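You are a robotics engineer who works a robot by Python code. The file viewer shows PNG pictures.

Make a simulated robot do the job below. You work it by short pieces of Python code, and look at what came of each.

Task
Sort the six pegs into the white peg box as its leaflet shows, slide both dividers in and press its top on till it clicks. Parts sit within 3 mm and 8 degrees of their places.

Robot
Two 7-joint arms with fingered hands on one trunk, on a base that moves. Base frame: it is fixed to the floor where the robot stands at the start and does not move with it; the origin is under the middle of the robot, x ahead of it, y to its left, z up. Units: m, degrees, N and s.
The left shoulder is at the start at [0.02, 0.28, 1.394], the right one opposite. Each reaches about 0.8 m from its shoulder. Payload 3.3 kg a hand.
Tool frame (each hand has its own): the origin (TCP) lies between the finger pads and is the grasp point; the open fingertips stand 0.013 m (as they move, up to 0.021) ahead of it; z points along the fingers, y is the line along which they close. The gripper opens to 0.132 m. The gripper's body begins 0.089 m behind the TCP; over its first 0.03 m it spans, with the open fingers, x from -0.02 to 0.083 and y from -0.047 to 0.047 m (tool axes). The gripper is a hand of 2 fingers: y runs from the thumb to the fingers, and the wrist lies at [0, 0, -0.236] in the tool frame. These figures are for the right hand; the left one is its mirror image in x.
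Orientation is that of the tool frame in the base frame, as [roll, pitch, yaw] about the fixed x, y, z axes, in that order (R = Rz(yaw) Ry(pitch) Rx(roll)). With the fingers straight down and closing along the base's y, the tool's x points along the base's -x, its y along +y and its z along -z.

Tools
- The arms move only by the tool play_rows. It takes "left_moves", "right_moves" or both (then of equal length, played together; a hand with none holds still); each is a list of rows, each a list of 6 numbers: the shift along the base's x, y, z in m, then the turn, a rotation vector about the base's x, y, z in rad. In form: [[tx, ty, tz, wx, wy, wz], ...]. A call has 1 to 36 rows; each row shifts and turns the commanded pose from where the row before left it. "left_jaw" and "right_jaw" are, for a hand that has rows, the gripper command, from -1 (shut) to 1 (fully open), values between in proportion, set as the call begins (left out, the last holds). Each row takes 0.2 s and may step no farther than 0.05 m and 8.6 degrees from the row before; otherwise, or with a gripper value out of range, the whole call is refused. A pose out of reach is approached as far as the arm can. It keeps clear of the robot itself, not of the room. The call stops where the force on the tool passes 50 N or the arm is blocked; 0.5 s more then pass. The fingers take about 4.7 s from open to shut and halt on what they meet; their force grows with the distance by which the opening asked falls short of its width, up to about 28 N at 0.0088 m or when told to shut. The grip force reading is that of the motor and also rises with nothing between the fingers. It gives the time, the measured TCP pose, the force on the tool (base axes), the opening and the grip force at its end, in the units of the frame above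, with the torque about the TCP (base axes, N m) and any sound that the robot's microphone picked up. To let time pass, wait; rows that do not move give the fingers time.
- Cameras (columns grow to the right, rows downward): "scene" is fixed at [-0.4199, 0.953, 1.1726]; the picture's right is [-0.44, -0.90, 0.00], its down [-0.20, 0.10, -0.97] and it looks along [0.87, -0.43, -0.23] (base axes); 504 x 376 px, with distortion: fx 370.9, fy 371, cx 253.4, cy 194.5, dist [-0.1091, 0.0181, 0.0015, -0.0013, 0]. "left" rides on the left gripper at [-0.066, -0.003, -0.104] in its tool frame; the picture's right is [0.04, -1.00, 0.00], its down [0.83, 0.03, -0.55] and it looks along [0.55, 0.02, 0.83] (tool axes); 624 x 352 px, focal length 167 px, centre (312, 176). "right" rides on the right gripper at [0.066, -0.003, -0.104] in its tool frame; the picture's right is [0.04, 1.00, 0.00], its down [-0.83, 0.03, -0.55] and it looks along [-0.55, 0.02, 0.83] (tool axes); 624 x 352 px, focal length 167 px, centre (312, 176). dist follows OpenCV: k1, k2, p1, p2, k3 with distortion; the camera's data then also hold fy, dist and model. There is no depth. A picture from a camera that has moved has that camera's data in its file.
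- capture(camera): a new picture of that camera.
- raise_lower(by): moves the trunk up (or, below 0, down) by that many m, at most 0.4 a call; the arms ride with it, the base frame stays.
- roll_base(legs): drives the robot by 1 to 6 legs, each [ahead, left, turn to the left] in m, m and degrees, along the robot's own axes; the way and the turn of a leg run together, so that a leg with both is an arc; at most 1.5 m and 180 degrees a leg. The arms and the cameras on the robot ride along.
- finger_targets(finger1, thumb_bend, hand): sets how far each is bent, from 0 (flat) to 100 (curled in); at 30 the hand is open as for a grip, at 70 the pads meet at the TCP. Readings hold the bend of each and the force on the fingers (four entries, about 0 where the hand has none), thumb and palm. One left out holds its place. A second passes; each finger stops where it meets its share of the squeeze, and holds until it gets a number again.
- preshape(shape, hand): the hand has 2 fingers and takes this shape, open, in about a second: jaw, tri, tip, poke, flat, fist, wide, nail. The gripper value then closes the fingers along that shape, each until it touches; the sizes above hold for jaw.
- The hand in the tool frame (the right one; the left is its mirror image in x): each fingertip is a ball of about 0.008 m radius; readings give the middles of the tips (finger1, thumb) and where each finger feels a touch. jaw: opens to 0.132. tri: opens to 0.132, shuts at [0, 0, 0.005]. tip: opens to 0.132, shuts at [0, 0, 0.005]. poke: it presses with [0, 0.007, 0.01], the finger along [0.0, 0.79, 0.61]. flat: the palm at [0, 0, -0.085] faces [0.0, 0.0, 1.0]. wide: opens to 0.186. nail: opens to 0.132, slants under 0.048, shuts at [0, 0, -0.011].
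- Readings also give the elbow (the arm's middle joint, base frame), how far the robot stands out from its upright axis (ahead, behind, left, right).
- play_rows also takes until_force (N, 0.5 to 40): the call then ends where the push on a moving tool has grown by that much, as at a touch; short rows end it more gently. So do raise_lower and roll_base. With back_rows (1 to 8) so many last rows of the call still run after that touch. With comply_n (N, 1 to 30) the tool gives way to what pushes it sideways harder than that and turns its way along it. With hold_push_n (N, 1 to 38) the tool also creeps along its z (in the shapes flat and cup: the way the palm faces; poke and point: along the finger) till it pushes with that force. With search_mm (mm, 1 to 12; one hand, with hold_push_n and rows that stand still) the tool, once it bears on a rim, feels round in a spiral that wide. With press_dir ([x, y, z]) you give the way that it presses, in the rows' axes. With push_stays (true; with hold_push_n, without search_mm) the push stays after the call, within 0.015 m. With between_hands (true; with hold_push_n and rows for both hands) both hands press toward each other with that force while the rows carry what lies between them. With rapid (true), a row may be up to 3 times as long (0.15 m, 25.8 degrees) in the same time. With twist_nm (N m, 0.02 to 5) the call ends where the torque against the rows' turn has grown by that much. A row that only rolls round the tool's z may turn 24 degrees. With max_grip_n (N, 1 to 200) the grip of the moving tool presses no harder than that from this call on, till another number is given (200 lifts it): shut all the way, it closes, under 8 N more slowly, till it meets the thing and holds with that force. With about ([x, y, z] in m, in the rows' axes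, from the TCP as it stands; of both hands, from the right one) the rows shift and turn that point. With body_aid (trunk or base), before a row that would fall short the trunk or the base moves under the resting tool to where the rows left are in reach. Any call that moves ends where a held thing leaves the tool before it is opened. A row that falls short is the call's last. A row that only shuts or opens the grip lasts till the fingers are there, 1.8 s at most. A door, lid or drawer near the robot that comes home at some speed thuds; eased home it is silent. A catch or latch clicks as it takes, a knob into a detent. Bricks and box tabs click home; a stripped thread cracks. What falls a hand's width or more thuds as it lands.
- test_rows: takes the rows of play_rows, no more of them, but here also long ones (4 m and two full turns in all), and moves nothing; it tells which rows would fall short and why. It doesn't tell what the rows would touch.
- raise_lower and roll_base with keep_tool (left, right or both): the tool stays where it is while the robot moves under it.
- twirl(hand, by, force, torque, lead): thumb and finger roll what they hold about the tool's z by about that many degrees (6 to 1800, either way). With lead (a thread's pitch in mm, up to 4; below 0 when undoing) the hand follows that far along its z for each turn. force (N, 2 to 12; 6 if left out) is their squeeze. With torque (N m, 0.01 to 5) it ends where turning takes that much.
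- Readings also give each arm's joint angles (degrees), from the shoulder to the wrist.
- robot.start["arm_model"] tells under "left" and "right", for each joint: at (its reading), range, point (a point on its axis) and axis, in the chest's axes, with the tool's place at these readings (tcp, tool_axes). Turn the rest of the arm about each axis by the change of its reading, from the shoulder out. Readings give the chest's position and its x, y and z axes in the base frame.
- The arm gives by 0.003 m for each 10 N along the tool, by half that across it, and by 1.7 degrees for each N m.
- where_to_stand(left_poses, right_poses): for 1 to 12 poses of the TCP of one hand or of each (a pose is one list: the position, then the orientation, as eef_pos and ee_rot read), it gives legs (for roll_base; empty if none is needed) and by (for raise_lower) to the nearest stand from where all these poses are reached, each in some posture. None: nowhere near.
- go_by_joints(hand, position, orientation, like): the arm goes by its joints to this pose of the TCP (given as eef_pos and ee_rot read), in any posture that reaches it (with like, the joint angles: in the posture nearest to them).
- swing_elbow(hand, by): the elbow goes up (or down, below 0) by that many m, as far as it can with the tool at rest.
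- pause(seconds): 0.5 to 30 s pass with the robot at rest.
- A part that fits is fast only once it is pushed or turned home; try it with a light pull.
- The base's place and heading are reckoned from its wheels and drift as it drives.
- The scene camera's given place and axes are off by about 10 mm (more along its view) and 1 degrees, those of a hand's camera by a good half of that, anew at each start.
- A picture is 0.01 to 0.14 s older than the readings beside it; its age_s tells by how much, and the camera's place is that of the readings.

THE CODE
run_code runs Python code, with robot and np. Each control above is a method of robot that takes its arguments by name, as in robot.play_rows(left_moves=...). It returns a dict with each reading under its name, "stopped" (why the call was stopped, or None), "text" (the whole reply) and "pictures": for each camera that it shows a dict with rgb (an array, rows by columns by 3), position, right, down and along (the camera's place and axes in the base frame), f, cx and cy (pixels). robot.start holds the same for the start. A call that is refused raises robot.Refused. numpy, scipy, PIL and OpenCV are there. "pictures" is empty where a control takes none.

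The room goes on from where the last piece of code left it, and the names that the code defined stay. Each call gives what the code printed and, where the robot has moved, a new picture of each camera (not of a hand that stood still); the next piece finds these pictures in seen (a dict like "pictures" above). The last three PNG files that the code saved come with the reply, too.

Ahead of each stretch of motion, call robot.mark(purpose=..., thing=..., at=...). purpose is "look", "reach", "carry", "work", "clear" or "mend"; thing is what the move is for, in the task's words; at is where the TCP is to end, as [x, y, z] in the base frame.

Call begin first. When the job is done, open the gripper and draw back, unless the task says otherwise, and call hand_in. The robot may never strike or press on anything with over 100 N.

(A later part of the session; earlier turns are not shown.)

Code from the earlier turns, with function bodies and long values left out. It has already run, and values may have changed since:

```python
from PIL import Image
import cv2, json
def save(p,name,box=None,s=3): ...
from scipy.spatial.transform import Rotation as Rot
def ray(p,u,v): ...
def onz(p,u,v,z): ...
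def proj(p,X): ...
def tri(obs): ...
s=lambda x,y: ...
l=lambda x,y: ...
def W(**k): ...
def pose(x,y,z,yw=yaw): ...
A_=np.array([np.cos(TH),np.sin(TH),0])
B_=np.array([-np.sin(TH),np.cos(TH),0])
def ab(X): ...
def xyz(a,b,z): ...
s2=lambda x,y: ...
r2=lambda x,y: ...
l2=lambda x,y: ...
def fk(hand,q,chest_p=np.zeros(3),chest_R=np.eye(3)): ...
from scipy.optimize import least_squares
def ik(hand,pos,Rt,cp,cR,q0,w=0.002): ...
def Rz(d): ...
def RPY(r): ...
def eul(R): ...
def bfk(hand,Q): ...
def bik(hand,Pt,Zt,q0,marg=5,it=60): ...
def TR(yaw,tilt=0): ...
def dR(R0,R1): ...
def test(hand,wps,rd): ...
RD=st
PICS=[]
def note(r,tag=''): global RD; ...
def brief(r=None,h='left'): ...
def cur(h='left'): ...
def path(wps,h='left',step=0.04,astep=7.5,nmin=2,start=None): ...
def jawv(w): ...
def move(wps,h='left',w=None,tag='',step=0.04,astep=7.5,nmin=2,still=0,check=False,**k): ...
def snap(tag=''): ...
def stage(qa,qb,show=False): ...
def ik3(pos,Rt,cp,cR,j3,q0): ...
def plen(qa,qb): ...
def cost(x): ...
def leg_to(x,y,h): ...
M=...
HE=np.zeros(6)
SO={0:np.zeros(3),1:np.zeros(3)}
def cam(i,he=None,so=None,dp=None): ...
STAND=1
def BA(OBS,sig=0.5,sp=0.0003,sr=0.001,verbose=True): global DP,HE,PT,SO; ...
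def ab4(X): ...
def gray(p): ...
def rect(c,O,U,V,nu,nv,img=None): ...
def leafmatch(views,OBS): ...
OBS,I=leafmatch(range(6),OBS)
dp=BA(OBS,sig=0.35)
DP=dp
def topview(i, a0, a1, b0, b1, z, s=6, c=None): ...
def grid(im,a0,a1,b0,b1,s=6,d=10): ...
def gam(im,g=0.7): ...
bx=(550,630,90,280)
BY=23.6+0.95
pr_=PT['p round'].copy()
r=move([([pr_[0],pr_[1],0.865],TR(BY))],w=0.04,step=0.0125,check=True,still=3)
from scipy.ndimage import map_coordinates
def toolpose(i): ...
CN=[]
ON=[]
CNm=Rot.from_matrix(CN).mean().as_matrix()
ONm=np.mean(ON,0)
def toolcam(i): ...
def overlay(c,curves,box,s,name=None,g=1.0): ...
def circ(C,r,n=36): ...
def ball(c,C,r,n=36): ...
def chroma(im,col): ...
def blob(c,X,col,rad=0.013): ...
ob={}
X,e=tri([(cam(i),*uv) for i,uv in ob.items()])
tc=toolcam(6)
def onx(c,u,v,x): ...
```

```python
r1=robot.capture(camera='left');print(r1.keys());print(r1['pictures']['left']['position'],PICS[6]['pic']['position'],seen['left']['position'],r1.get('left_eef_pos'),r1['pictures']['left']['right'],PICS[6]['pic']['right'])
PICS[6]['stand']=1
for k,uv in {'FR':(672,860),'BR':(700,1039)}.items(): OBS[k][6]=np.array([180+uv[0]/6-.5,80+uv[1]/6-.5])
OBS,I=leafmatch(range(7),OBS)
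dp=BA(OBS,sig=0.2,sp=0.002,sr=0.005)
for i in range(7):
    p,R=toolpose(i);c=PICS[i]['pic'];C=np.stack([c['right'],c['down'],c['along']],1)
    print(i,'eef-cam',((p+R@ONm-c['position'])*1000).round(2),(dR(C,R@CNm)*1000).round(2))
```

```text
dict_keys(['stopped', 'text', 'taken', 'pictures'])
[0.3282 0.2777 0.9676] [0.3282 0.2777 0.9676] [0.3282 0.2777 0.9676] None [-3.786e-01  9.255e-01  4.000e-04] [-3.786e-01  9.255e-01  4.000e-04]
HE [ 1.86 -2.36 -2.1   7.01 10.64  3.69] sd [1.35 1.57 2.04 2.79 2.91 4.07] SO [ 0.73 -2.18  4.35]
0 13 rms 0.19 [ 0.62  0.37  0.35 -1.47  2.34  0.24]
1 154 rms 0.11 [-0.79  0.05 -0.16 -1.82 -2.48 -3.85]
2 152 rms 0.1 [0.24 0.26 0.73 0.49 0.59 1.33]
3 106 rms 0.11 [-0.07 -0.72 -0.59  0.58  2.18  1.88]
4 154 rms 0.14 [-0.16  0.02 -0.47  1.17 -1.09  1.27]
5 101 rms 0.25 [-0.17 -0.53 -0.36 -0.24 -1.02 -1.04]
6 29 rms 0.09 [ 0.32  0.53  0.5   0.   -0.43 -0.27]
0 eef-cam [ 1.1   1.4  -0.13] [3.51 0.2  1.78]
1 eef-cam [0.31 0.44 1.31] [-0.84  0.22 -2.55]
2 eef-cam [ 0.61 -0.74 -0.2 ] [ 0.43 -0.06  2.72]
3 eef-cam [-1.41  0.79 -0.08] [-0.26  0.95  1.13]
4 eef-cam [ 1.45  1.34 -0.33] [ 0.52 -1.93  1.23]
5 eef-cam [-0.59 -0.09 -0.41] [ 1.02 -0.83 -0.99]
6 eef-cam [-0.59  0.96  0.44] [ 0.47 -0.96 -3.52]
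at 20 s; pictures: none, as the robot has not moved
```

```python
def avgpose(i):
    e=PICS[i]
    if 'avg' not in e:
        c=e['pic'];C=Rot.from_matrix(np.stack([c['right'],c['down'],c['along']],1)).as_matrix()
        R=Rot.from_matrix([C@CNm.T,RPY(e['rot'])]).mean().as_matrix()
        e['avg']=((e['pos']+c['position']-R@ONm)/2,R)
    return e['avg']
def tpose(i,so=None,dp=None):
    so=SO if so is None else so;dp=DP if dp is None else dp;i=i%len(PICS)
    p,R=avgpose(i)
    if i in dp: p=p+dp[i][:3];R=Rot.from_rotvec(dp[i][3:]).as_matrix()@R
    d=so[PICS[i].get('stand',STAND)];Q=Rz(np.degrees(d[2]));c=np.array([0.46,0.4,0])
    return Q@(p-c)+c+[d[0],d[1],0],Q@R
def cam(i,he=None,so=None,dp=None):
    he=HE if he is None else he;p,R=tpose(i,so,dp)
    o=p+R@(ONm+CNm@he[:3]);C=R@CNm@Rot.from_rotvec(he[3:6]).as_matrix()
    return dict(position=o,right=C[:,0],down=C[:,1],along=C[:,2],f=167.4,cx=311.5,cy=175.5,rgb=PICS[i]['pic']['rgb'])
def edges(img,q,nrm,rng=2.5,mode='up'):
    t=np.arange(-rng-1,rng+1.001,0.1);tg=np.stack([-nrm[:,1],nrm[:,0]],1);pr=0
    for k in (-0.7,0,0.7):
        xy=(q+k*tg)[:,None,:]+t[None,:,None]*nrm[:,None,:]
        pr=pr+map_coordinates(img,[xy[...,1],xy[...,0]],order=3,mode='nearest')/3
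    if mode=='ridge': g=pr[:,10:-10]-0.5*(pr[:,20:]+pr[:,:-20])
    elif mode=='valley': g=-pr[:,10:-10]+0.5*(pr[:,20:]+pr[:,:-20])
    else:
        g=pr[:,17:-3]-pr[:,3:-17]
        g=-g if mode=='down' else (np.abs(g) if mode=='any' else g)
    k=g.argmax(1);s_=g.max(1);s_[(k==0)|(k==g.shape[1]-1)]=0
    return q+t[10:-10][k][:,None]*nrm,s_
def fittip(i,j,r):
    tc=toolcam(i);C=np.array(PICS[i]['tips'][j]);C[0]=0;g=gray(tc);uv=proj(tc,C)[0]
    D=np.linalg.norm(C-tc['position']);sg=1 if j==0 else -1
    back=proj(tc,C+[0,sg*(0.012 if abs(C[1])<0.05 else 0),-0.02])[0]-uv;back/=np.linalg.norm(back)
    for it in range(3):
        o,d=ray(tc,*uv);q=proj(tc,ball(tc,o+d*D,r,72));n=(q-uv)/np.linalg.norm(q-uv,axis=1,keepdims=True);m=n@back<0.0
        E,s_=edges(g,q[m],n[m],3);E=E[s_>10];ds=np.array([ray(tc,*e)[1] for e in E])
        o_=least_squares(lambda x:(np.arccos(ds@ray(tc,x[0],x[1])[1])-np.arcsin(x[2]/1000/D))*167,[*uv,r*1000],loss='soft_l1',f_scale=0.3);uv=o_.x[:2];r=o_.x[2]/1000
    print(i,j,uv.round(2),proj(tc,C)[0].round(2),round(r*1000,2),np.std(o_.fun).round(2))
    return uv,C
TIPO=[fittip(i,j,0.0083) for i in (1,6) for j in (0,1) if (i,j)!=(1,1)]+[fittip(5,1,0.0085)]
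def BA(OBS,sig=0.25,sp=0.0004,sr=0.001):
    global HE,SO,DP,PT
    keys=list(OBS);views=sorted({i for o in OBS.values() for i in o});cams={i:cam(i) for i in views}
    X0=np.array([tri([(cams[i],*uv) for i,uv in OBS[k].items()])[0] for k in keys])
    idx={i:[j for j,k in enumerate(keys) if i in OBS[k]] for i in views};uv={i:np.array([OBS[keys[j]][i] for j in idx[i]]) for i in views}
    nv=len(views);TC=np.array([t[1] for t in TIPO]);TU=np.array([t[0] for t in TIPO])
    def un(x): return x[:6],{0:x[6:9],1:np.zeros(3)},{i:x[9+6*n:15+6*n] for n,i in enumerate(views)},x[9+6*nv:].reshape(-1,3)
    def f(x):
        he,so,dp,X=un(x);res=[(proj(cam(i,he,so,dp),X[idx[i]])-uv[i]).ravel()/sig for i in views]
        C=CNm@Rot.from_rotvec(he[3:]).as_matrix();tc=dict(position=ONm+CNm@he[:3],right=C[:,0],down=C[:,1],along=C[:,2],f=167.4,cx=311.5,cy=175.5)
        res+=[he[:3]/0.005,he[3:]/0.01,so[0]/[0.02,0.02,0.03]]+[dp[i]/([sp]*3+[sr]*3) for i in views]+[(proj(tc,TC)-TU).ravel()/0.45]
        return np.concatenate(res)
    o=least_squares(f,np.r_[HE,SO[0],np.zeros(6*nv),X0.ravel()],x_scale=0.001,loss='soft_l1',f_scale=1.5,max_nfev=25)
    HE,SO,dp,X=un(o.x);DP.update(dp);PT=dict(zip(keys,X));sd=np.sqrt(np.diag(np.linalg.inv(o.jac.T@o.jac)))
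    print('HE',(HE*1000).round(2),'sd',(sd[:6]*1000).round(2),'SO',(SO[0]*1000).round(2),'tips',(o.fun[-2*len(TC):]*.45).round(2))
    for i in views: print(i,len(idx[i]),'rms',np.sqrt(np.mean((proj(cam(i),X[idx[i]])-uv[i])**2)).round(2),(dp[i]*1000).round(2))
BA(OBS)
for k in M: print(k,PT[k].round(4),ab4(PT[k]))
```

```text
1 0 [211.06 177.11] [212.45 177.04] 8.33 0.11
6 0 [270.6  174.03] [271.49 174.64] 8.1 0.13
6 1 [344.41 171.65] [342.7  171.83] 8.83 0.14
5 1 [405.04 169.71] [402.99 169.17] 8.94 0.17
HE [ 1.74 -2.06 -0.4   9.73 11.16  4.91] sd [0.28 0.23 0.38 0.79 0.81 1.13] SO [ 0.42 -2.41  3.19] tips [ 0.14  0.12  0.45  0.69 -1.23  0.15 -0.8  -0.68]
0 13 rms 0.21 [ 0.26 -0.2   0.08 -0.56 -0.23 -0.15]
1 154 rms 0.11 [-0.29  0.   -0.55 -0.32  0.07  0.12]
2 152 rms 0.1 [-0.12  0.55 -0.31 -0.05  0.84 -0.07]
3 106 rms 0.12 [ 0.14 -0.24  0.01  0.43  0.29 -0.24]
4 154 rms 0.14 [-0.35 -0.08  0.22  0.5   0.08  0.15]
5 101 rms 0.25 [ 0.34 -0.29  0.09 -0.68 -0.8  -0.87]
6 29 rms 0.09 [ 0.01  0.41  0.34  0.15 -0.33  0.81]
leafTR [0.8052 0.3553 1.0639] [ 880.1    3.2 1063.9]
leafBR [0.6811 0.2717 0.8025] [732.9 -23.7 802.5]
leafBL [0.4445 0.6196 0.8042] [655.4 389.8 804.2]
leafTL [0.5684 0.7049 1.0639] [ 803.1  418.4 1063.9]
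p round [0.3897 0.3028 0.8261] [478.4 121.5 826.1]
BR [0.5287 0.3418 0.8343] [621.3 101.5 834.3]
FR [0.4743 0.3174 0.8351] [561.7 101.  835.1]
FL [0.4068 0.4698 0.8331] [560.9 267.6 833.1]
BL [0.4577 0.4924 0.8368] [616.5 267.9 836.8]
screw [0.5231 0.2099 0.8003] [563.4 -17.1 800.3]
p sq [0.3649 0.72   0.8245] [622.6 513.7 824.5]
o hex [0.4077 0.8768 0.8222] [724.6 640.3 822.2]
o sq [0.5066 0.9145 0.8257] [830.3 635.2 825.7]
p hex [0.6047 0.9944 0.815 ] [952.3 669.2 815. ]
at 20 s; pictures: none, as the robot has not moved
```

```python
ZP=0.8261
X=blob(cam(6),[*PT['p round'][:2],ZP],'p');print(X,tpose(6)[0])
r=move([([X[0],X[1],ZP+0.0003],TR(BY))],w=0.03,step=0.012,start=tpose(6),still=2)
snap('at p round');i=len(PICS)-1
def intool(i,X):
    p,R=tpose(i);return (R.T@(X-p)*1000).round(2)
X=blob(cam(i),X,'p');print(ab4(X),intool(i,X),RD['left_fingertips'])
OBS['p round'][i]=proj(cam(i),X)[0];print(tri([(cam(j),*uv) for j,uv in OBS['p round'].items()]))
overlay(cam(i),[circ(X,0.0105),circ(X-[0,0,0.028],0.0105)],(250,125,370,205),12,'b.png');
```

```text
[0.38969773 0.30279711 0.8261    ] [0.39016064 0.30386744 0.86380158]
t 21.2 stopped None | pos [0.3898, 0.3016, 0.8275] rot [179.9, 0.2, 24.5] F [0.6, -0.5, 0.3] w 0.0302 gf 0.2 q [82.1, -7.8, -117.7, 86.8, -62.7, -7.0, 131.5] chest z 1.2806
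    left_mean force : [-0.05, -0.09, -0.14]
    right_mean force : [0.51, 0.4, 0.01]
    left joints allow a turn about the tool's z of : [110.0, -50.0]
[478.3 121.2 826.1] [ 0.61 -0.89  0.68] [[0.0002, 0.0223, 0.0049], [0.0004, -0.0229, 0.0051]]
(array([0.38987458, 0.30288693, 0.82584342]), [array([0.1, 0.1]), array([-0.3,  0.4]), array([-0. , -0.1]), array([-0., -0.]), array([-0.2,  0.1]), array([0. , 0.1]), array([0.4, 0.1])])
at 21 s; pictures: scene, left, b.png
```

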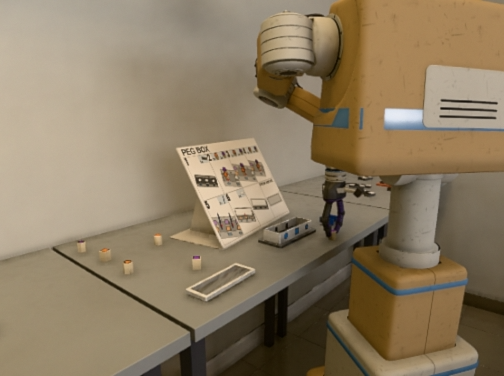

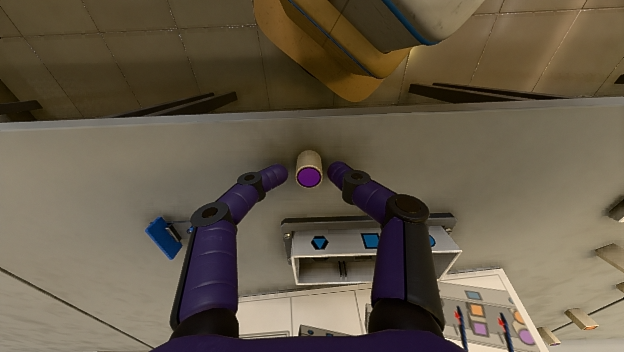

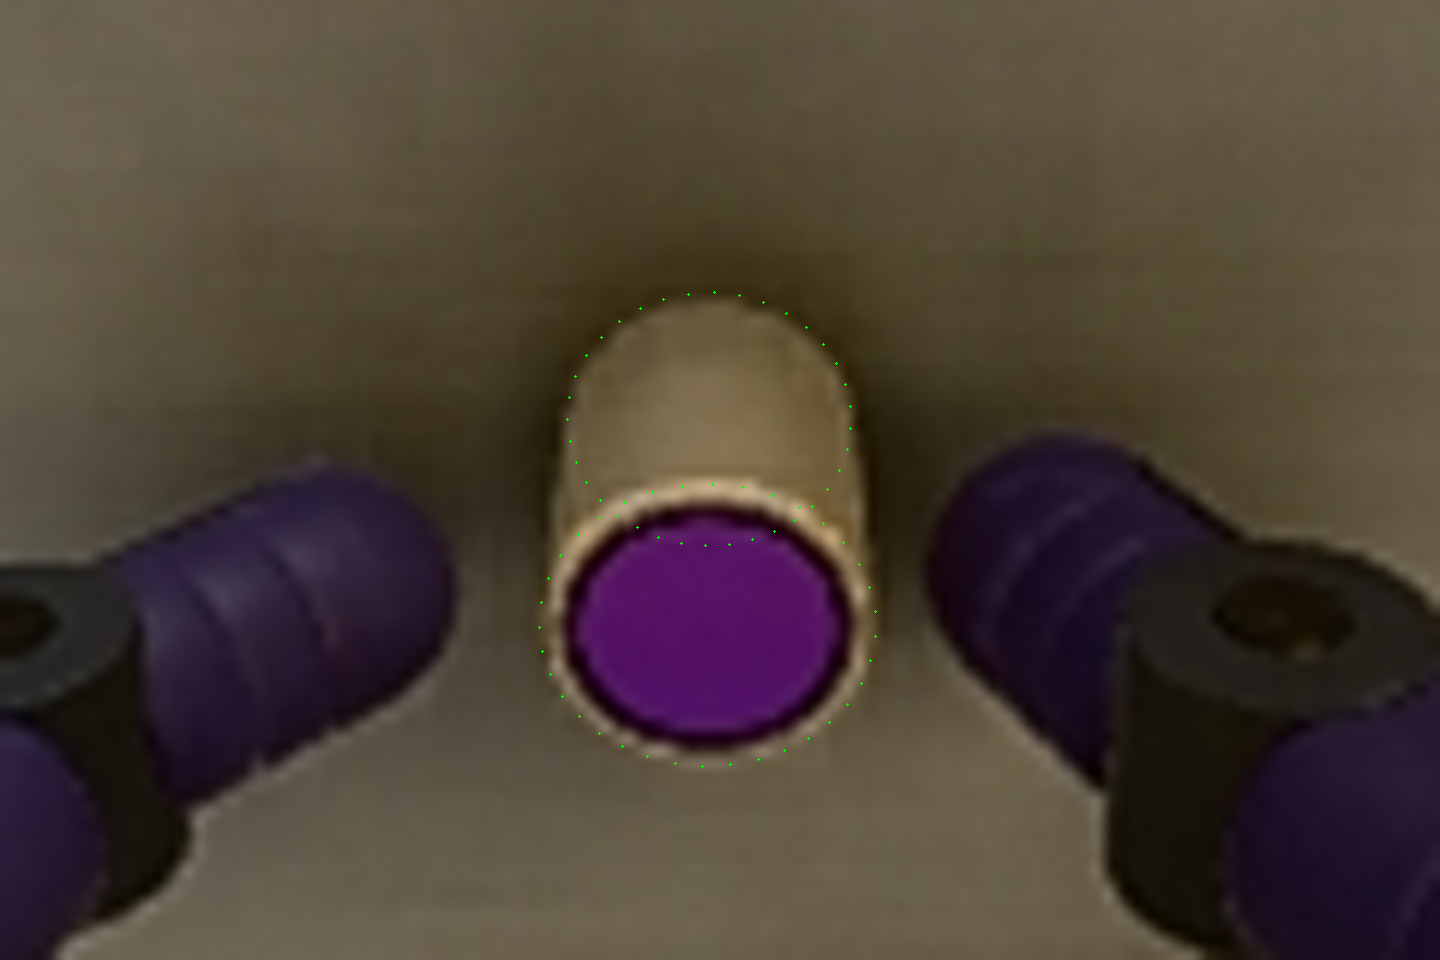

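```python
def grip(w,n=None,rows=1,**k):
    a=dict(left_moves=[[0]*6]*rows,left_jaw=-1 if w==0 else jawv(w))
    if n: a['max_grip_n']=n
    r=note(robot.play_rows(**a,**k));brief();print('   tips',r['left_fingertips'],r['left_finger forces'],r['left_bend']);return r
grip(0,10,rows=2)
snap('grip p round');i=len(PICS)-1
X=blob(cam(i),X,'p');print(ab4(X),intool(i,X))
overlay(cam(i),[circ(X,0.0103),circ(X-[0,0,0.028],0.0103)],(250,125,370,205),12,'b.png');
```

```text
t 22.6 stopped None | pos [0.3899, 0.3017, 0.8276] rot [179.8, 0.3, 24.5] F [0.0, 0.2, 0.2] w 0.0167 gf 9.9 q [82.1, -7.7, -117.7, 86.8, -62.7, -7.0, 131.5] chest z 1.2806
    left_mean force : [0.08, 0.05, 0.01]
    left_touch : [[-0.0002, 0.0102, 0.0051], [0.0005, -0.0095, 0.004]]
    right_mean force : [-0.16, 0.46, -0.13]
    left joints allow a turn about the tool's z of : [110.0, -50.0]
   tips [[-0.0005, 0.0159, 0.0046], [-0.0004, -0.0162, 0.0041]] [8.8, 0.0, 0.0, 0.0, 8.7, 0.0] [66.0, 65.0]
[478.6 120.2 826.1] [0.86 0.02 0.75]
at 23 s; pictures: scene, left, b.png
```

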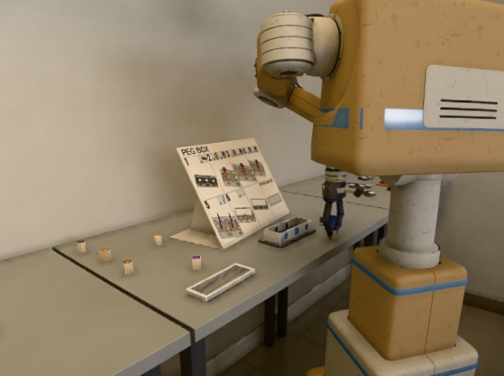

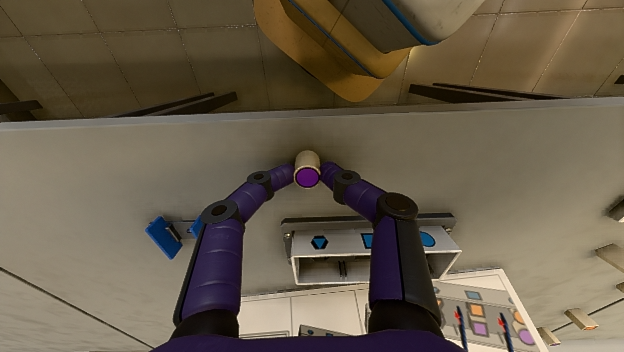

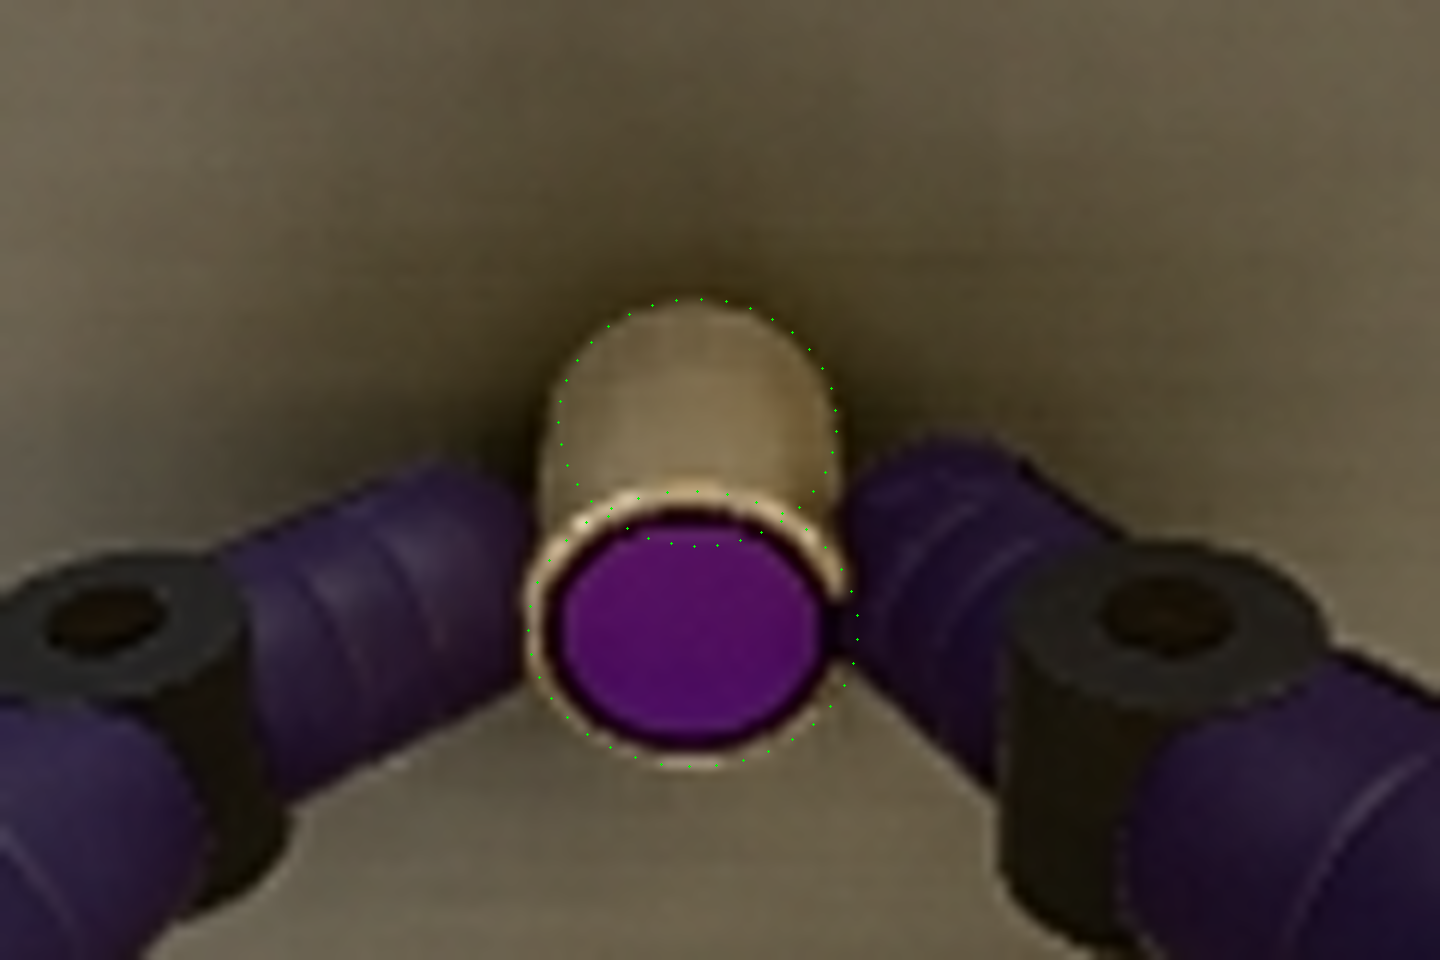

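```python
BOX=dict(c=xyz(0.590,0.1843,0),yaw=BY,zr=0.8345,L=0.08175,W=0.02725,zt=0.810,zb=0.802)
def bw(u,v,z,B=None):
    B=B or BOX;return B['c']+Rz(B['yaw'])@np.array([u,v,0])+[0,0,z]
def wb(X,B=None):
    B=B or BOX;return (Rz(-B['yaw'])@(np.array(X)-B['c'])*1000).round(2)
def lean(ax,ay=0): return Rot.from_rotvec(Rz(BOX['yaw'])@np.radians([ax,ay,0])).as_matrix()
PB=np.array([0.0008,0,0.0289])  # peg bottom in tool
Rt=lean(5)@TR(BY);hole=bw(0.0125,0.054,0.810)
pt=hole+[0,0,0.032]-Rt@PB
robot.mark(purpose='carry',thing='purple round peg',at=(hole-[0,0,0.007]-Rt@PB).tolist())
p,R=tpose(-1)
r=move([(p+[0,0,0.015],R),(p+(pt-p)*[0.25,0.25,0]+[0,0,0.055],R),(p+(pt-p)*[0.8,0.8,0]+[0,0,0.055],Rt),(pt,Rt)],step=0.025,start=(p,R),check=True,still=2)
snap('hover p round');i=len(PICS)-1
p,R=tpose(i)
overlay(cam(i),[circ(hole,0.0113),(circ(PB,0.0103)@R.T+p),(circ(PB-[0,0,0.028],0.0103)@R.T+p)],(140,90,370,210),7,'b.png');
```

```text
t 25.1 stopped None | pos [0.4553, 0.4568, 0.8686] rot [-174.8, 0.0, 24.8] F [0.3, -0.6, 0.3] w 0.0166 gf 10.2 q [90.9, 19.0, -118.7, 102.8, -66.4, -3.3, 119.5] chest z 1.2839
    left_mean force : [0.08, -0.58, 0.26]
    left_touch : [[-0.0004, 0.0101, 0.0048], [0.0003, -0.0094, 0.0045]]
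    right_mean force : [-0.03, -0.11, -0.26]
    left joints allow a turn about the tool's z of : [300.0, -50.0]
at 25 s; pictures: scene, left, b.png
```

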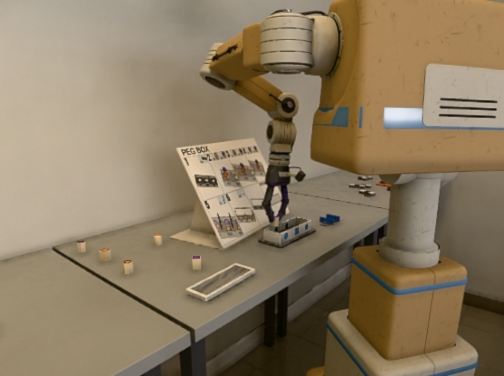

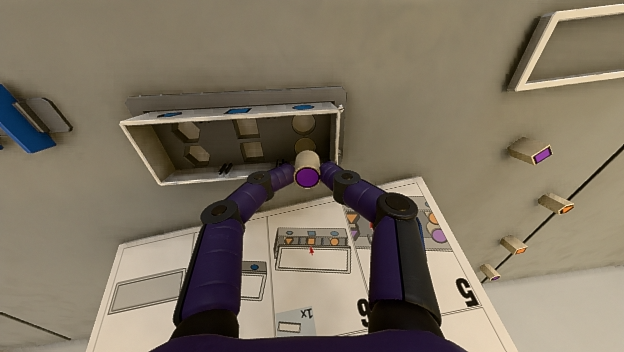

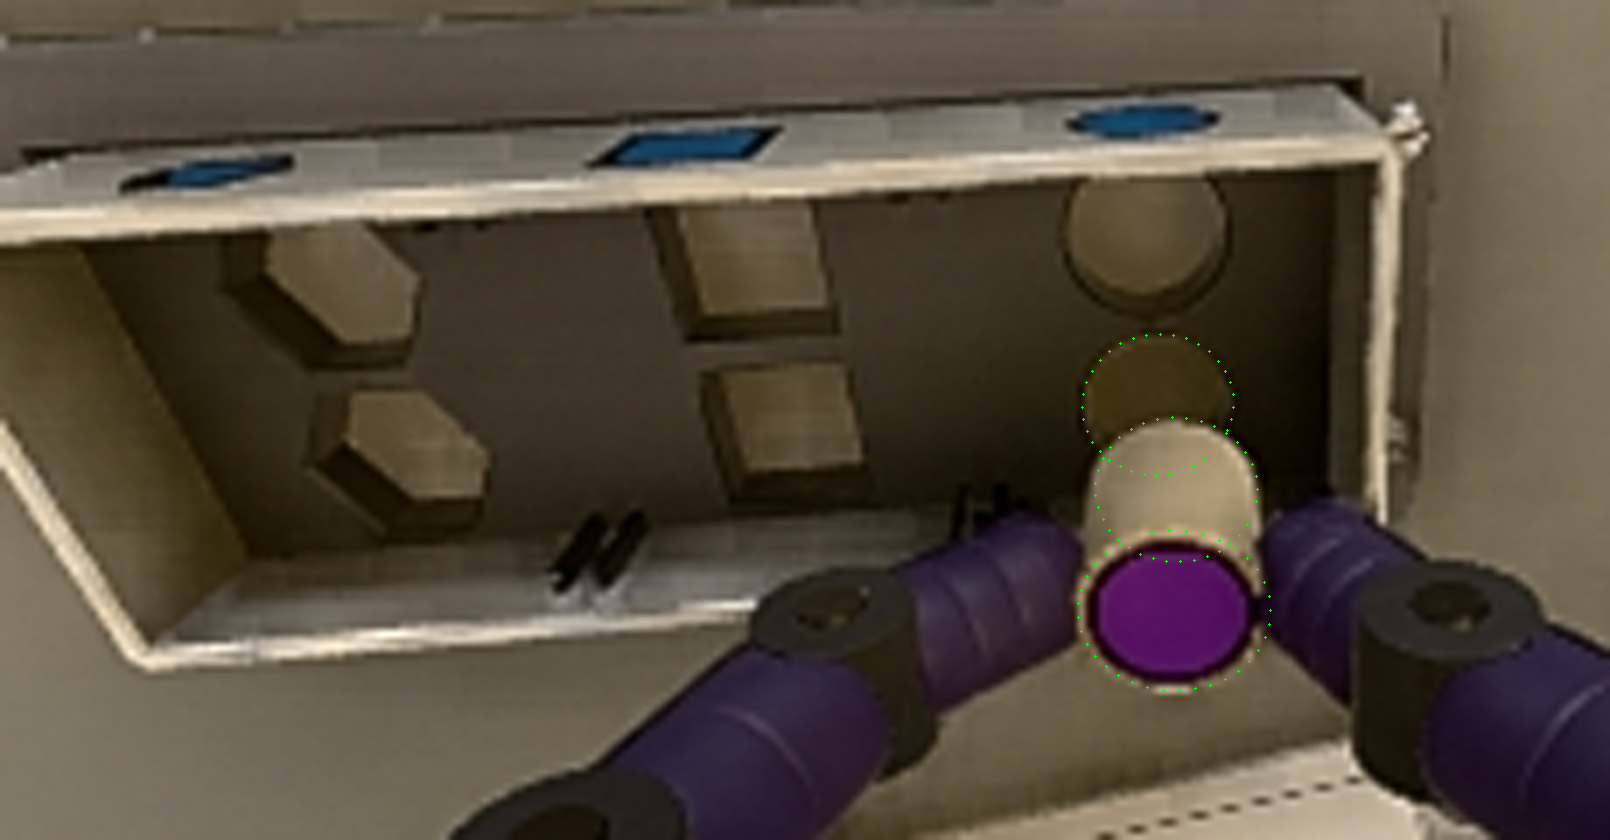

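```python
def handmask(i):
    # rough mask of fingers and what they hold
    tc=toolcam(i);m=np.zeros((352,624),np.uint8);T_=np.array(PICS[i]['tips'])
    for j,sg in ((0,1),(1,-1)):
        y=abs(T_[j][1]);k=np.clip((0.074-y)/0.058,0,1)
        pts=np.array([[0,sg*y,0.005],[0,sg*(y-0.002+0.019*k**0.6-(0.005*k if j else 0)),-0.016+0.004*k],[0,sg*(0.06-0.014*k),-0.047],[0,sg*0.025,-0.09]])
        for a,b,rr in ((0,1,0.011),(1,2,0.013),(2,3,0.015)):
            for t in np.linspace(0,1,8):
                cv2.fillConvexPoly(m,proj(tc,ball(tc,pts[a]+t*(pts[b]-pts[a]),rr)).round().astype(np.int32),1)
    if PICS[i].get('held') is not None:
        cv2.fillConvexPoly(m,cv2.convexHull(proj(tc,PICS[i]['held']).round().astype(np.int32)),1)
    m[330:]=1
    return cv2.dilate(m,np.ones((5,5),np.uint8))>0
PEGHULL=np.vstack([circ([0,0,-0.001],0.015),circ([0,0,0.03],0.015)])
for i in range(len(PICS)): PICS[i].setdefault('stand',1)
PICS[9]['held']=PEGHULL
def rimlines(B):
    L,W,z=B['L'],B['W'],B['zr']
    return [(bw(-W,-L,z,B),bw(-W,L,z,B)),(bw(W,-L,z,B),bw(W,L,z,B)),(bw(-W,-L,z,B),bw(W,-L,z,B)),(bw(-W,L,z,B),bw(W,L,z,B))]
def lineobs(i,lines,mode='ridge',rng=2.0,thr=25,ends=0.004,stepm=0.003,img=None,usemask=True):
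    c=cam(i);g=gray(c) if img is None else img;m=handmask(i)&usemask;out=[]
    for k,(A,B) in enumerate(lines):
        Ln=np.linalg.norm(B-A);t=np.arange(ends,Ln-ends+1e-6,stepm)/Ln;X=A+t[:,None]*(B-A);q=proj(c,X)
        d=proj(c,B)[0]-proj(c,A)[0];d/=np.linalg.norm(d);n=np.tile([-d[1],d[0]],(len(q),1))
        ok=(q[:,0]>4)&(q[:,0]<619)&(q[:,1]>4)&(q[:,1]<347)&((X-c['position'])@c['along']>0.02);q=q[ok];n=n[ok]
        ok=~m[q[:,1].round().astype(int),q[:,0].round().astype(int)];q=q[ok];n=n[ok]
        if len(q)==0: out.append(np.zeros((0,2)));continue
        E,s_=edges(g,q,n,rng,mode[k] if isinstance(mode,list) else mode);out.append(E[s_>thr])
    return out
def lineres(c,lines,ob):
    res=[]
    for (A,B),E in zip(lines,ob):
        a,b=proj(c,[A,B]);d=(b-a)/np.linalg.norm(b-a);res.append((E-a)@[-d[1],d[0]])
    return res
def rimobs(i,rng=2.0): return lineobs(i,rimlines(BOX),img=cv2.GaussianBlur(gray(PICS[i]['pic']),(0,0),1.2),thr=4,rng=rng)
def fitrim(views):
    global BOX
    ob={i:rimobs(i) for i in views};D0={i:DP.get(i,np.zeros(6)).copy() for i in views}
    def un(x): return dict(BOX,c=np.array([x[0],x[1],0]),yaw=np.degrees(x[2]),zr=x[3],L=x[4],W=x[5]),{i:x[6+6*n:12+6*n] for n,i in enumerate(views)}
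    def f(x):
        B,dp=un(x);ln=rimlines(B)
        return np.concatenate([r_/0.7 for i in views for r_ in lineres(cam(i,dp=dp),ln,ob[i])]+[dp[i]/([4e-4]*3+[1e-3]*3) for i in views])
    o=least_squares(f,np.r_[BOX['c'][:2],np.radians(BOX['yaw']),BOX['zr'],BOX['L'],BOX['W'],np.zeros(6*len(views))],x_scale=1e-3,loss='soft_l1',f_scale=0.7)
    BOX,dp=un(o.x)
    for i in views: print(i,(dp[i]*1000).round(2),[(len(r_),round(float(np.median(r_)),2)) for r_ in lineres(cam(i,dp=dp),rimlines(BOX),ob[i])])
    print(ab4(BOX['c']),{k:np.round(v,4) for k,v in BOX.items()});return dp
dp=fitrim([0,1,2,4,5,6,7,9]);DP[9]=dp[9]
def boxview(i,z,u0=-35,u1=35,v0=-90,v1=90,s=8,g=0.7):
    Q=Rz(BOX['yaw']);im=rect(cam(i),bw(u1/1e3,v1/1e3,z/1e3),-Q[:,1]/1e3/s,-Q[:,0]/1e3/s,int((v1-v0)*s),int((u1-u0)*s))
    return grid(gam(im,g),u0,u1,v0,v1,s,10)
Image.fromarray(np.vstack([boxview(i,810) for i in (9,5)])).save('a.png')
Image.fromarray(np.vstack([boxview(i,BOX['zr']*1000,g=1) for i in (9,6)])).save('b.png')
def wallview(i,u,v0=-90,v1=90,z0=795,z1=845,s=8,g=0.8):
    Q=Rz(BOX['yaw']);im=rect(cam(i),bw(u/1e3,v1/1e3,z1/1e3),-Q[:,1]/1e3/s,-Q[:,2]/1e3/s,int((v1-v0)*s),int((z1-z0)*s))
    return grid(gam(im,g),z0,z1,v0,v1,s,10)
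Image.fromarray(np.vstack([wallview(9,26),wallview(6,26),wallview(7,-28.5)])).save('c.png')
p,R=tpose(9);print(wb(p+R@PB),eul(R))
```

```text
0 [ 0.05 -0.7   0.29 -0.78 -0.26 -0.43] [(52, 0.02), (37, -0.09), (10, -0.17), (16, 0.03)]
1 [-0.26 -0.02 -0.39 -0.04  0.33  0.13] [(38, -0.01), (52, 0.06), (16, 0.08), (7, -0.07)]
2 [-0.13  0.17 -0.22 -0.17  0.3   0.32] [(31, -0.07), (52, 0.06), (16, 0.05), (0, nan)]
4 [-0.38 -0.12  0.07 -0.14  0.45  0.04] [(52, 0.01), (52, 0.02), (16, -0.13), (16, 0.12)]
5 [ 0.3  -0.48  0.01 -0.3  -0.16 -0.1 ] [(52, -0.05), (52, 0.04), (16, -0.09), (16, 0.01)]
6 [ 0.08  0.23  0.16  0.09 -0.06  0.04] [(27, -0.06), (27, -0.03), (16, 0.01), (0, nan)]
7 [ 0.05  0.15 -0.8  -0.09  0.09 -0.08] [(24, 0.04), (19, -0.06), (16, 0.1), (9, -0.1)]
9 [ 0.19  0.24  0.64 -0.07 -0.26  0.09] [(46, 0.05), (22, -0.18), (16, 0.04), (13, -0.01)]
[589.9 184.2   0. ] {'c': array([0.4668, 0.4049, 0.    ]), 'yaw': np.float64(24.4775), 'zr': np.float64(0.8351), 'L': np.float64(0.0817), 'W': np.float64(0.0275), 'zt': np.float64(0.81), 'zb': np.float64(0.802)}
[ 11.54  54.54 840.74] [-1.74822400e+02  2.23673497e-02  2.47606069e+01]
at 25 s; pictures: a.png, b.png, c.png
```

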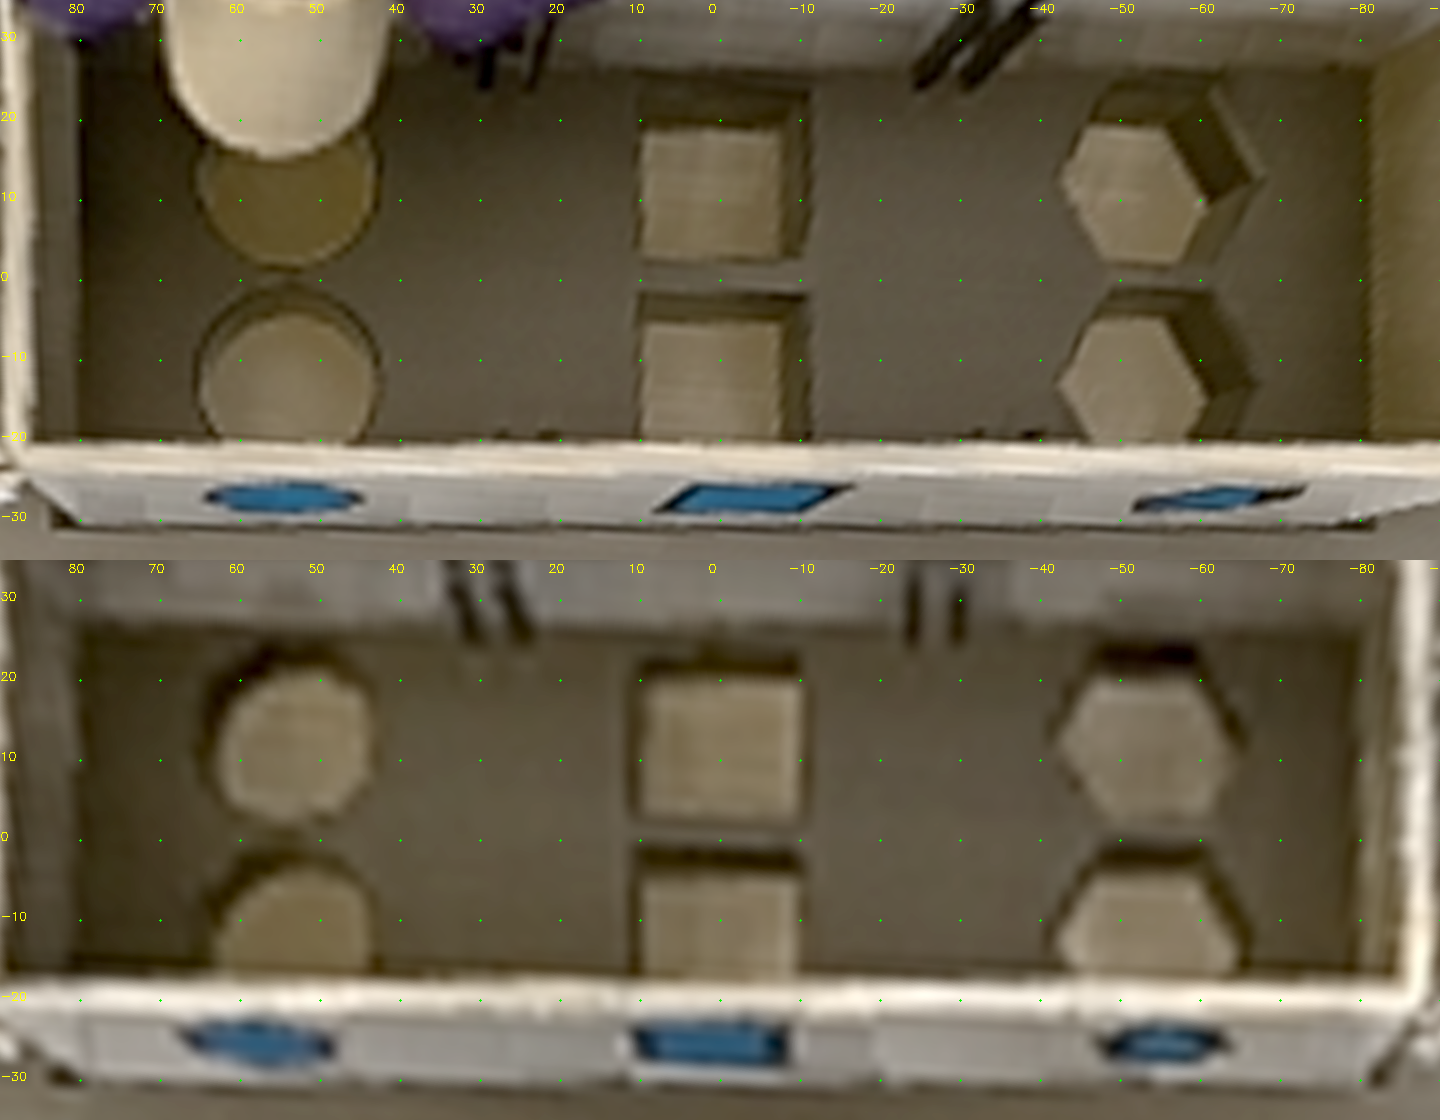

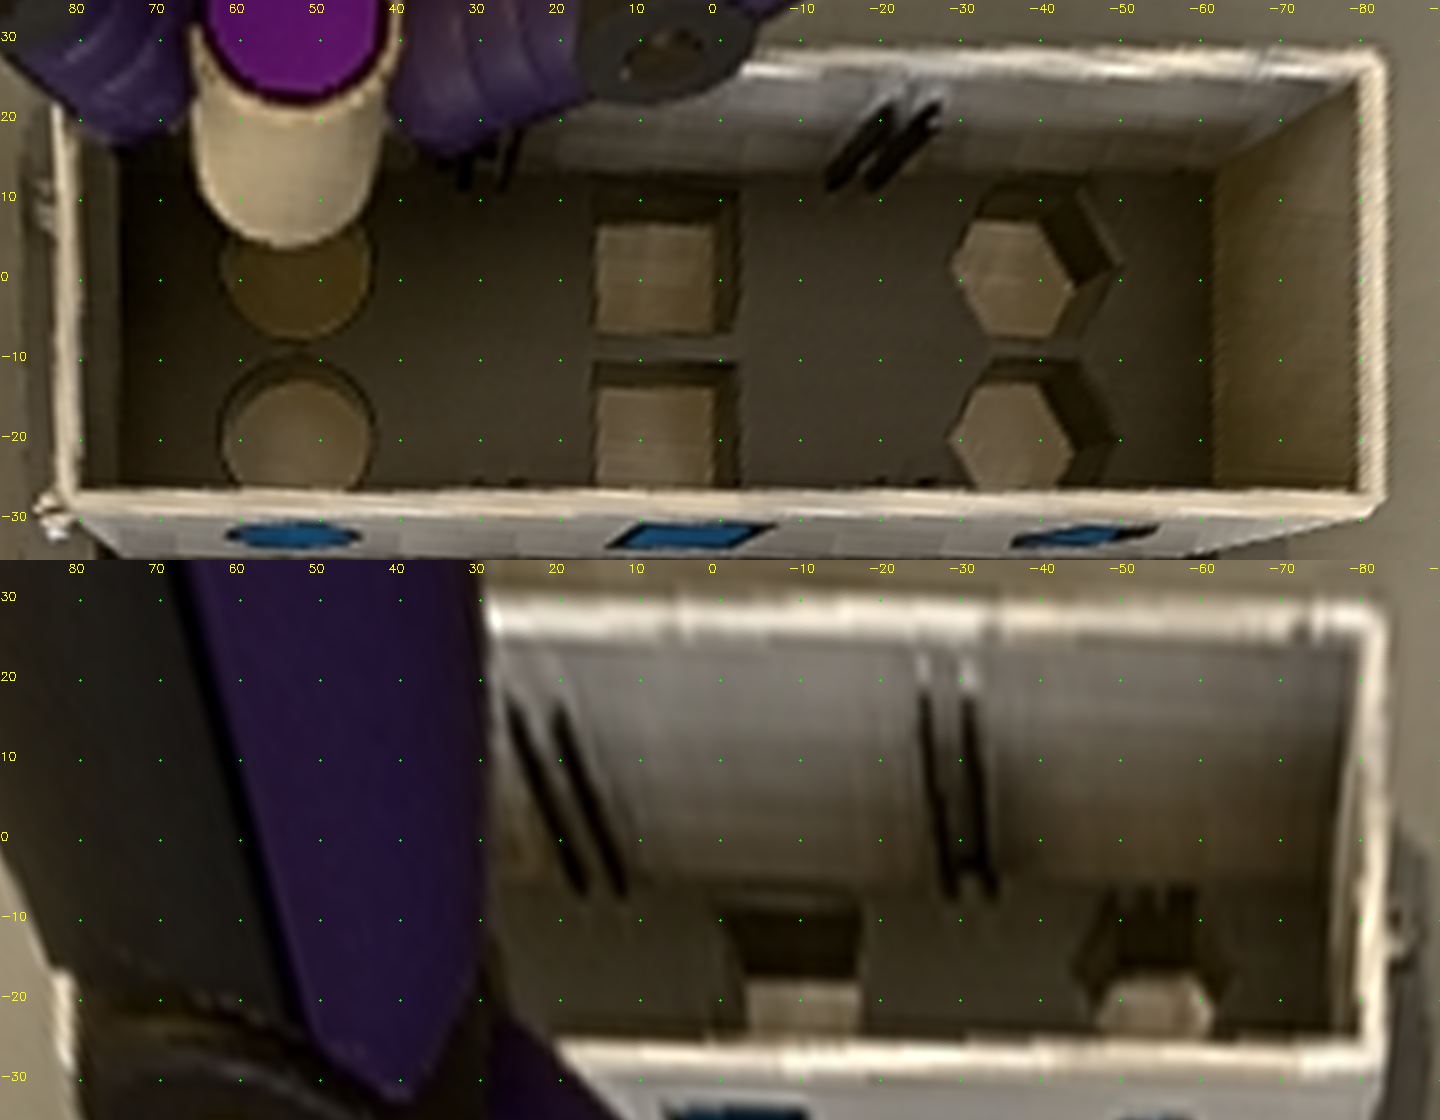

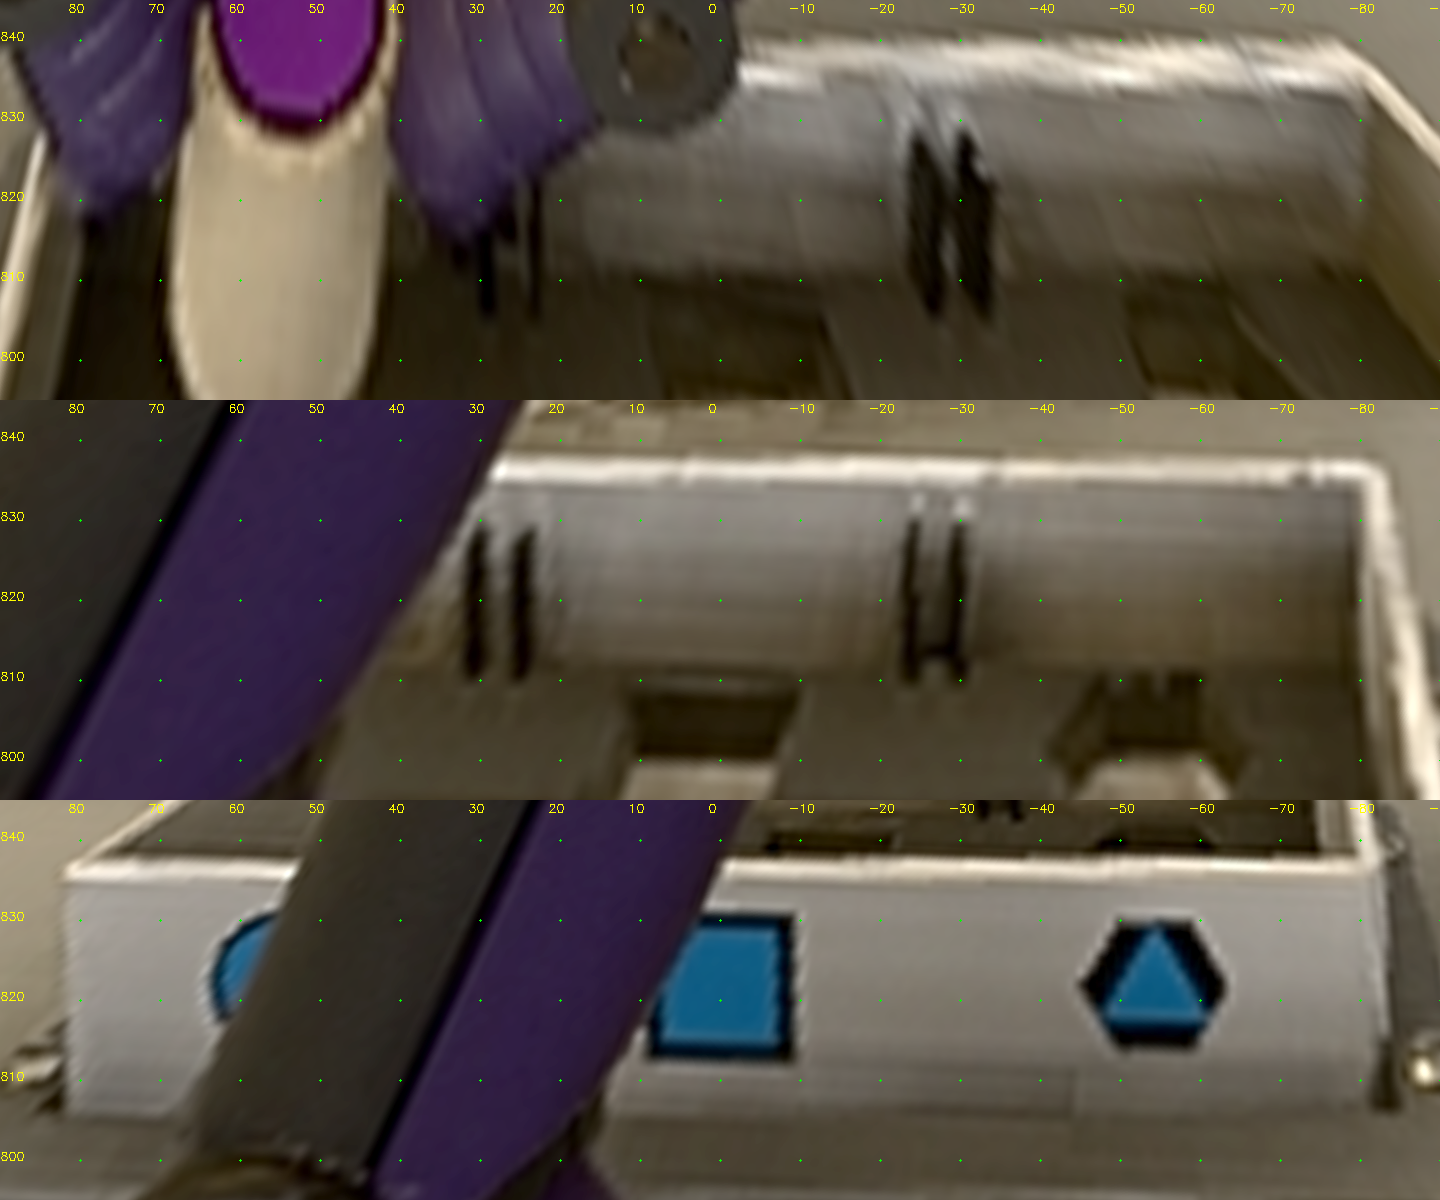

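```python
BOX['zt']=0.811;BOX['zb']=0.801
def locate(i=-1,sp=5e-4,sr=1.2e-3,quiet=False):
    i%=len(PICS);DP[i]=np.zeros(6);ln=rimlines(BOX)
    for it in range(2):
        ob=rimobs(i,2.5)
        f=lambda x:np.concatenate([r_/0.7 for r_ in lineres(cam(i,dp={i:x}),ln,ob)]+[x/([sp]*3+[sr]*3)])
        DP[i]=least_squares(f,DP[i],x_scale=1e-3,loss='soft_l1',f_scale=0.7).x
    if not quiet: print('dp',(DP[i]*1000).round(2),[(len(r_),round(float(np.median(r_)),2)) for r_ in lineres(cam(i),ln,ob)])
def look(tag,held=None,loc=True):
    e=snap(tag);e['stand']=STAND;e['held']=held;i=len(PICS)-1
    if loc: locate(i)
    return i
pt=bw(0.0125,0.0539,0.8145)-Rt@PB;p,R=tpose(9)
r=move([(pt+[0,0,0.012],Rt),(pt,Rt)],step=0.009,start=(p,R),still=1)
i=look('pre p round',PEGHULL);p,R=tpose(i);print(wb(p+R@PB),eul(R).round(2))
overlay(cam(i),[circ(bw(u,0.0537,0.811),0.0113) for u in (0.0125,-0.0125)]+[(circ(PB,0.0103)@R.T+p),(circ(PB-[0,0,0.028],0.0103)@R.T+p)],(230,110,370,205),11,'b.png',0.7);
```

```text
t 26.3 stopped None | pos [0.4566, 0.4576, 0.8443] rot [-175.0, -0.2, 24.3] F [0.5, -0.2, 0.7] w 0.0166 gf 10.3 q [87.3, 18.2, -120.1, 99.1, -64.1, -5.8, 116.6] chest z 1.2839
    left_touch : [[-0.0006, 0.01, 0.0039], [0.0008, -0.0101, 0.0037]]
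    left joints allow a turn about the tool's z of : [300.0, -60.0]
dp [ 0.01 -0.75 -0.52  0.4  -0.52 -0.48] [(52, 0.09), (18, -0.51), (16, 0.1), (10, -0.21)]
[ 12.98  54.3  815.03] [-175.06   -0.21   24.26]
at 26 s; pictures: scene, left, b.png
```

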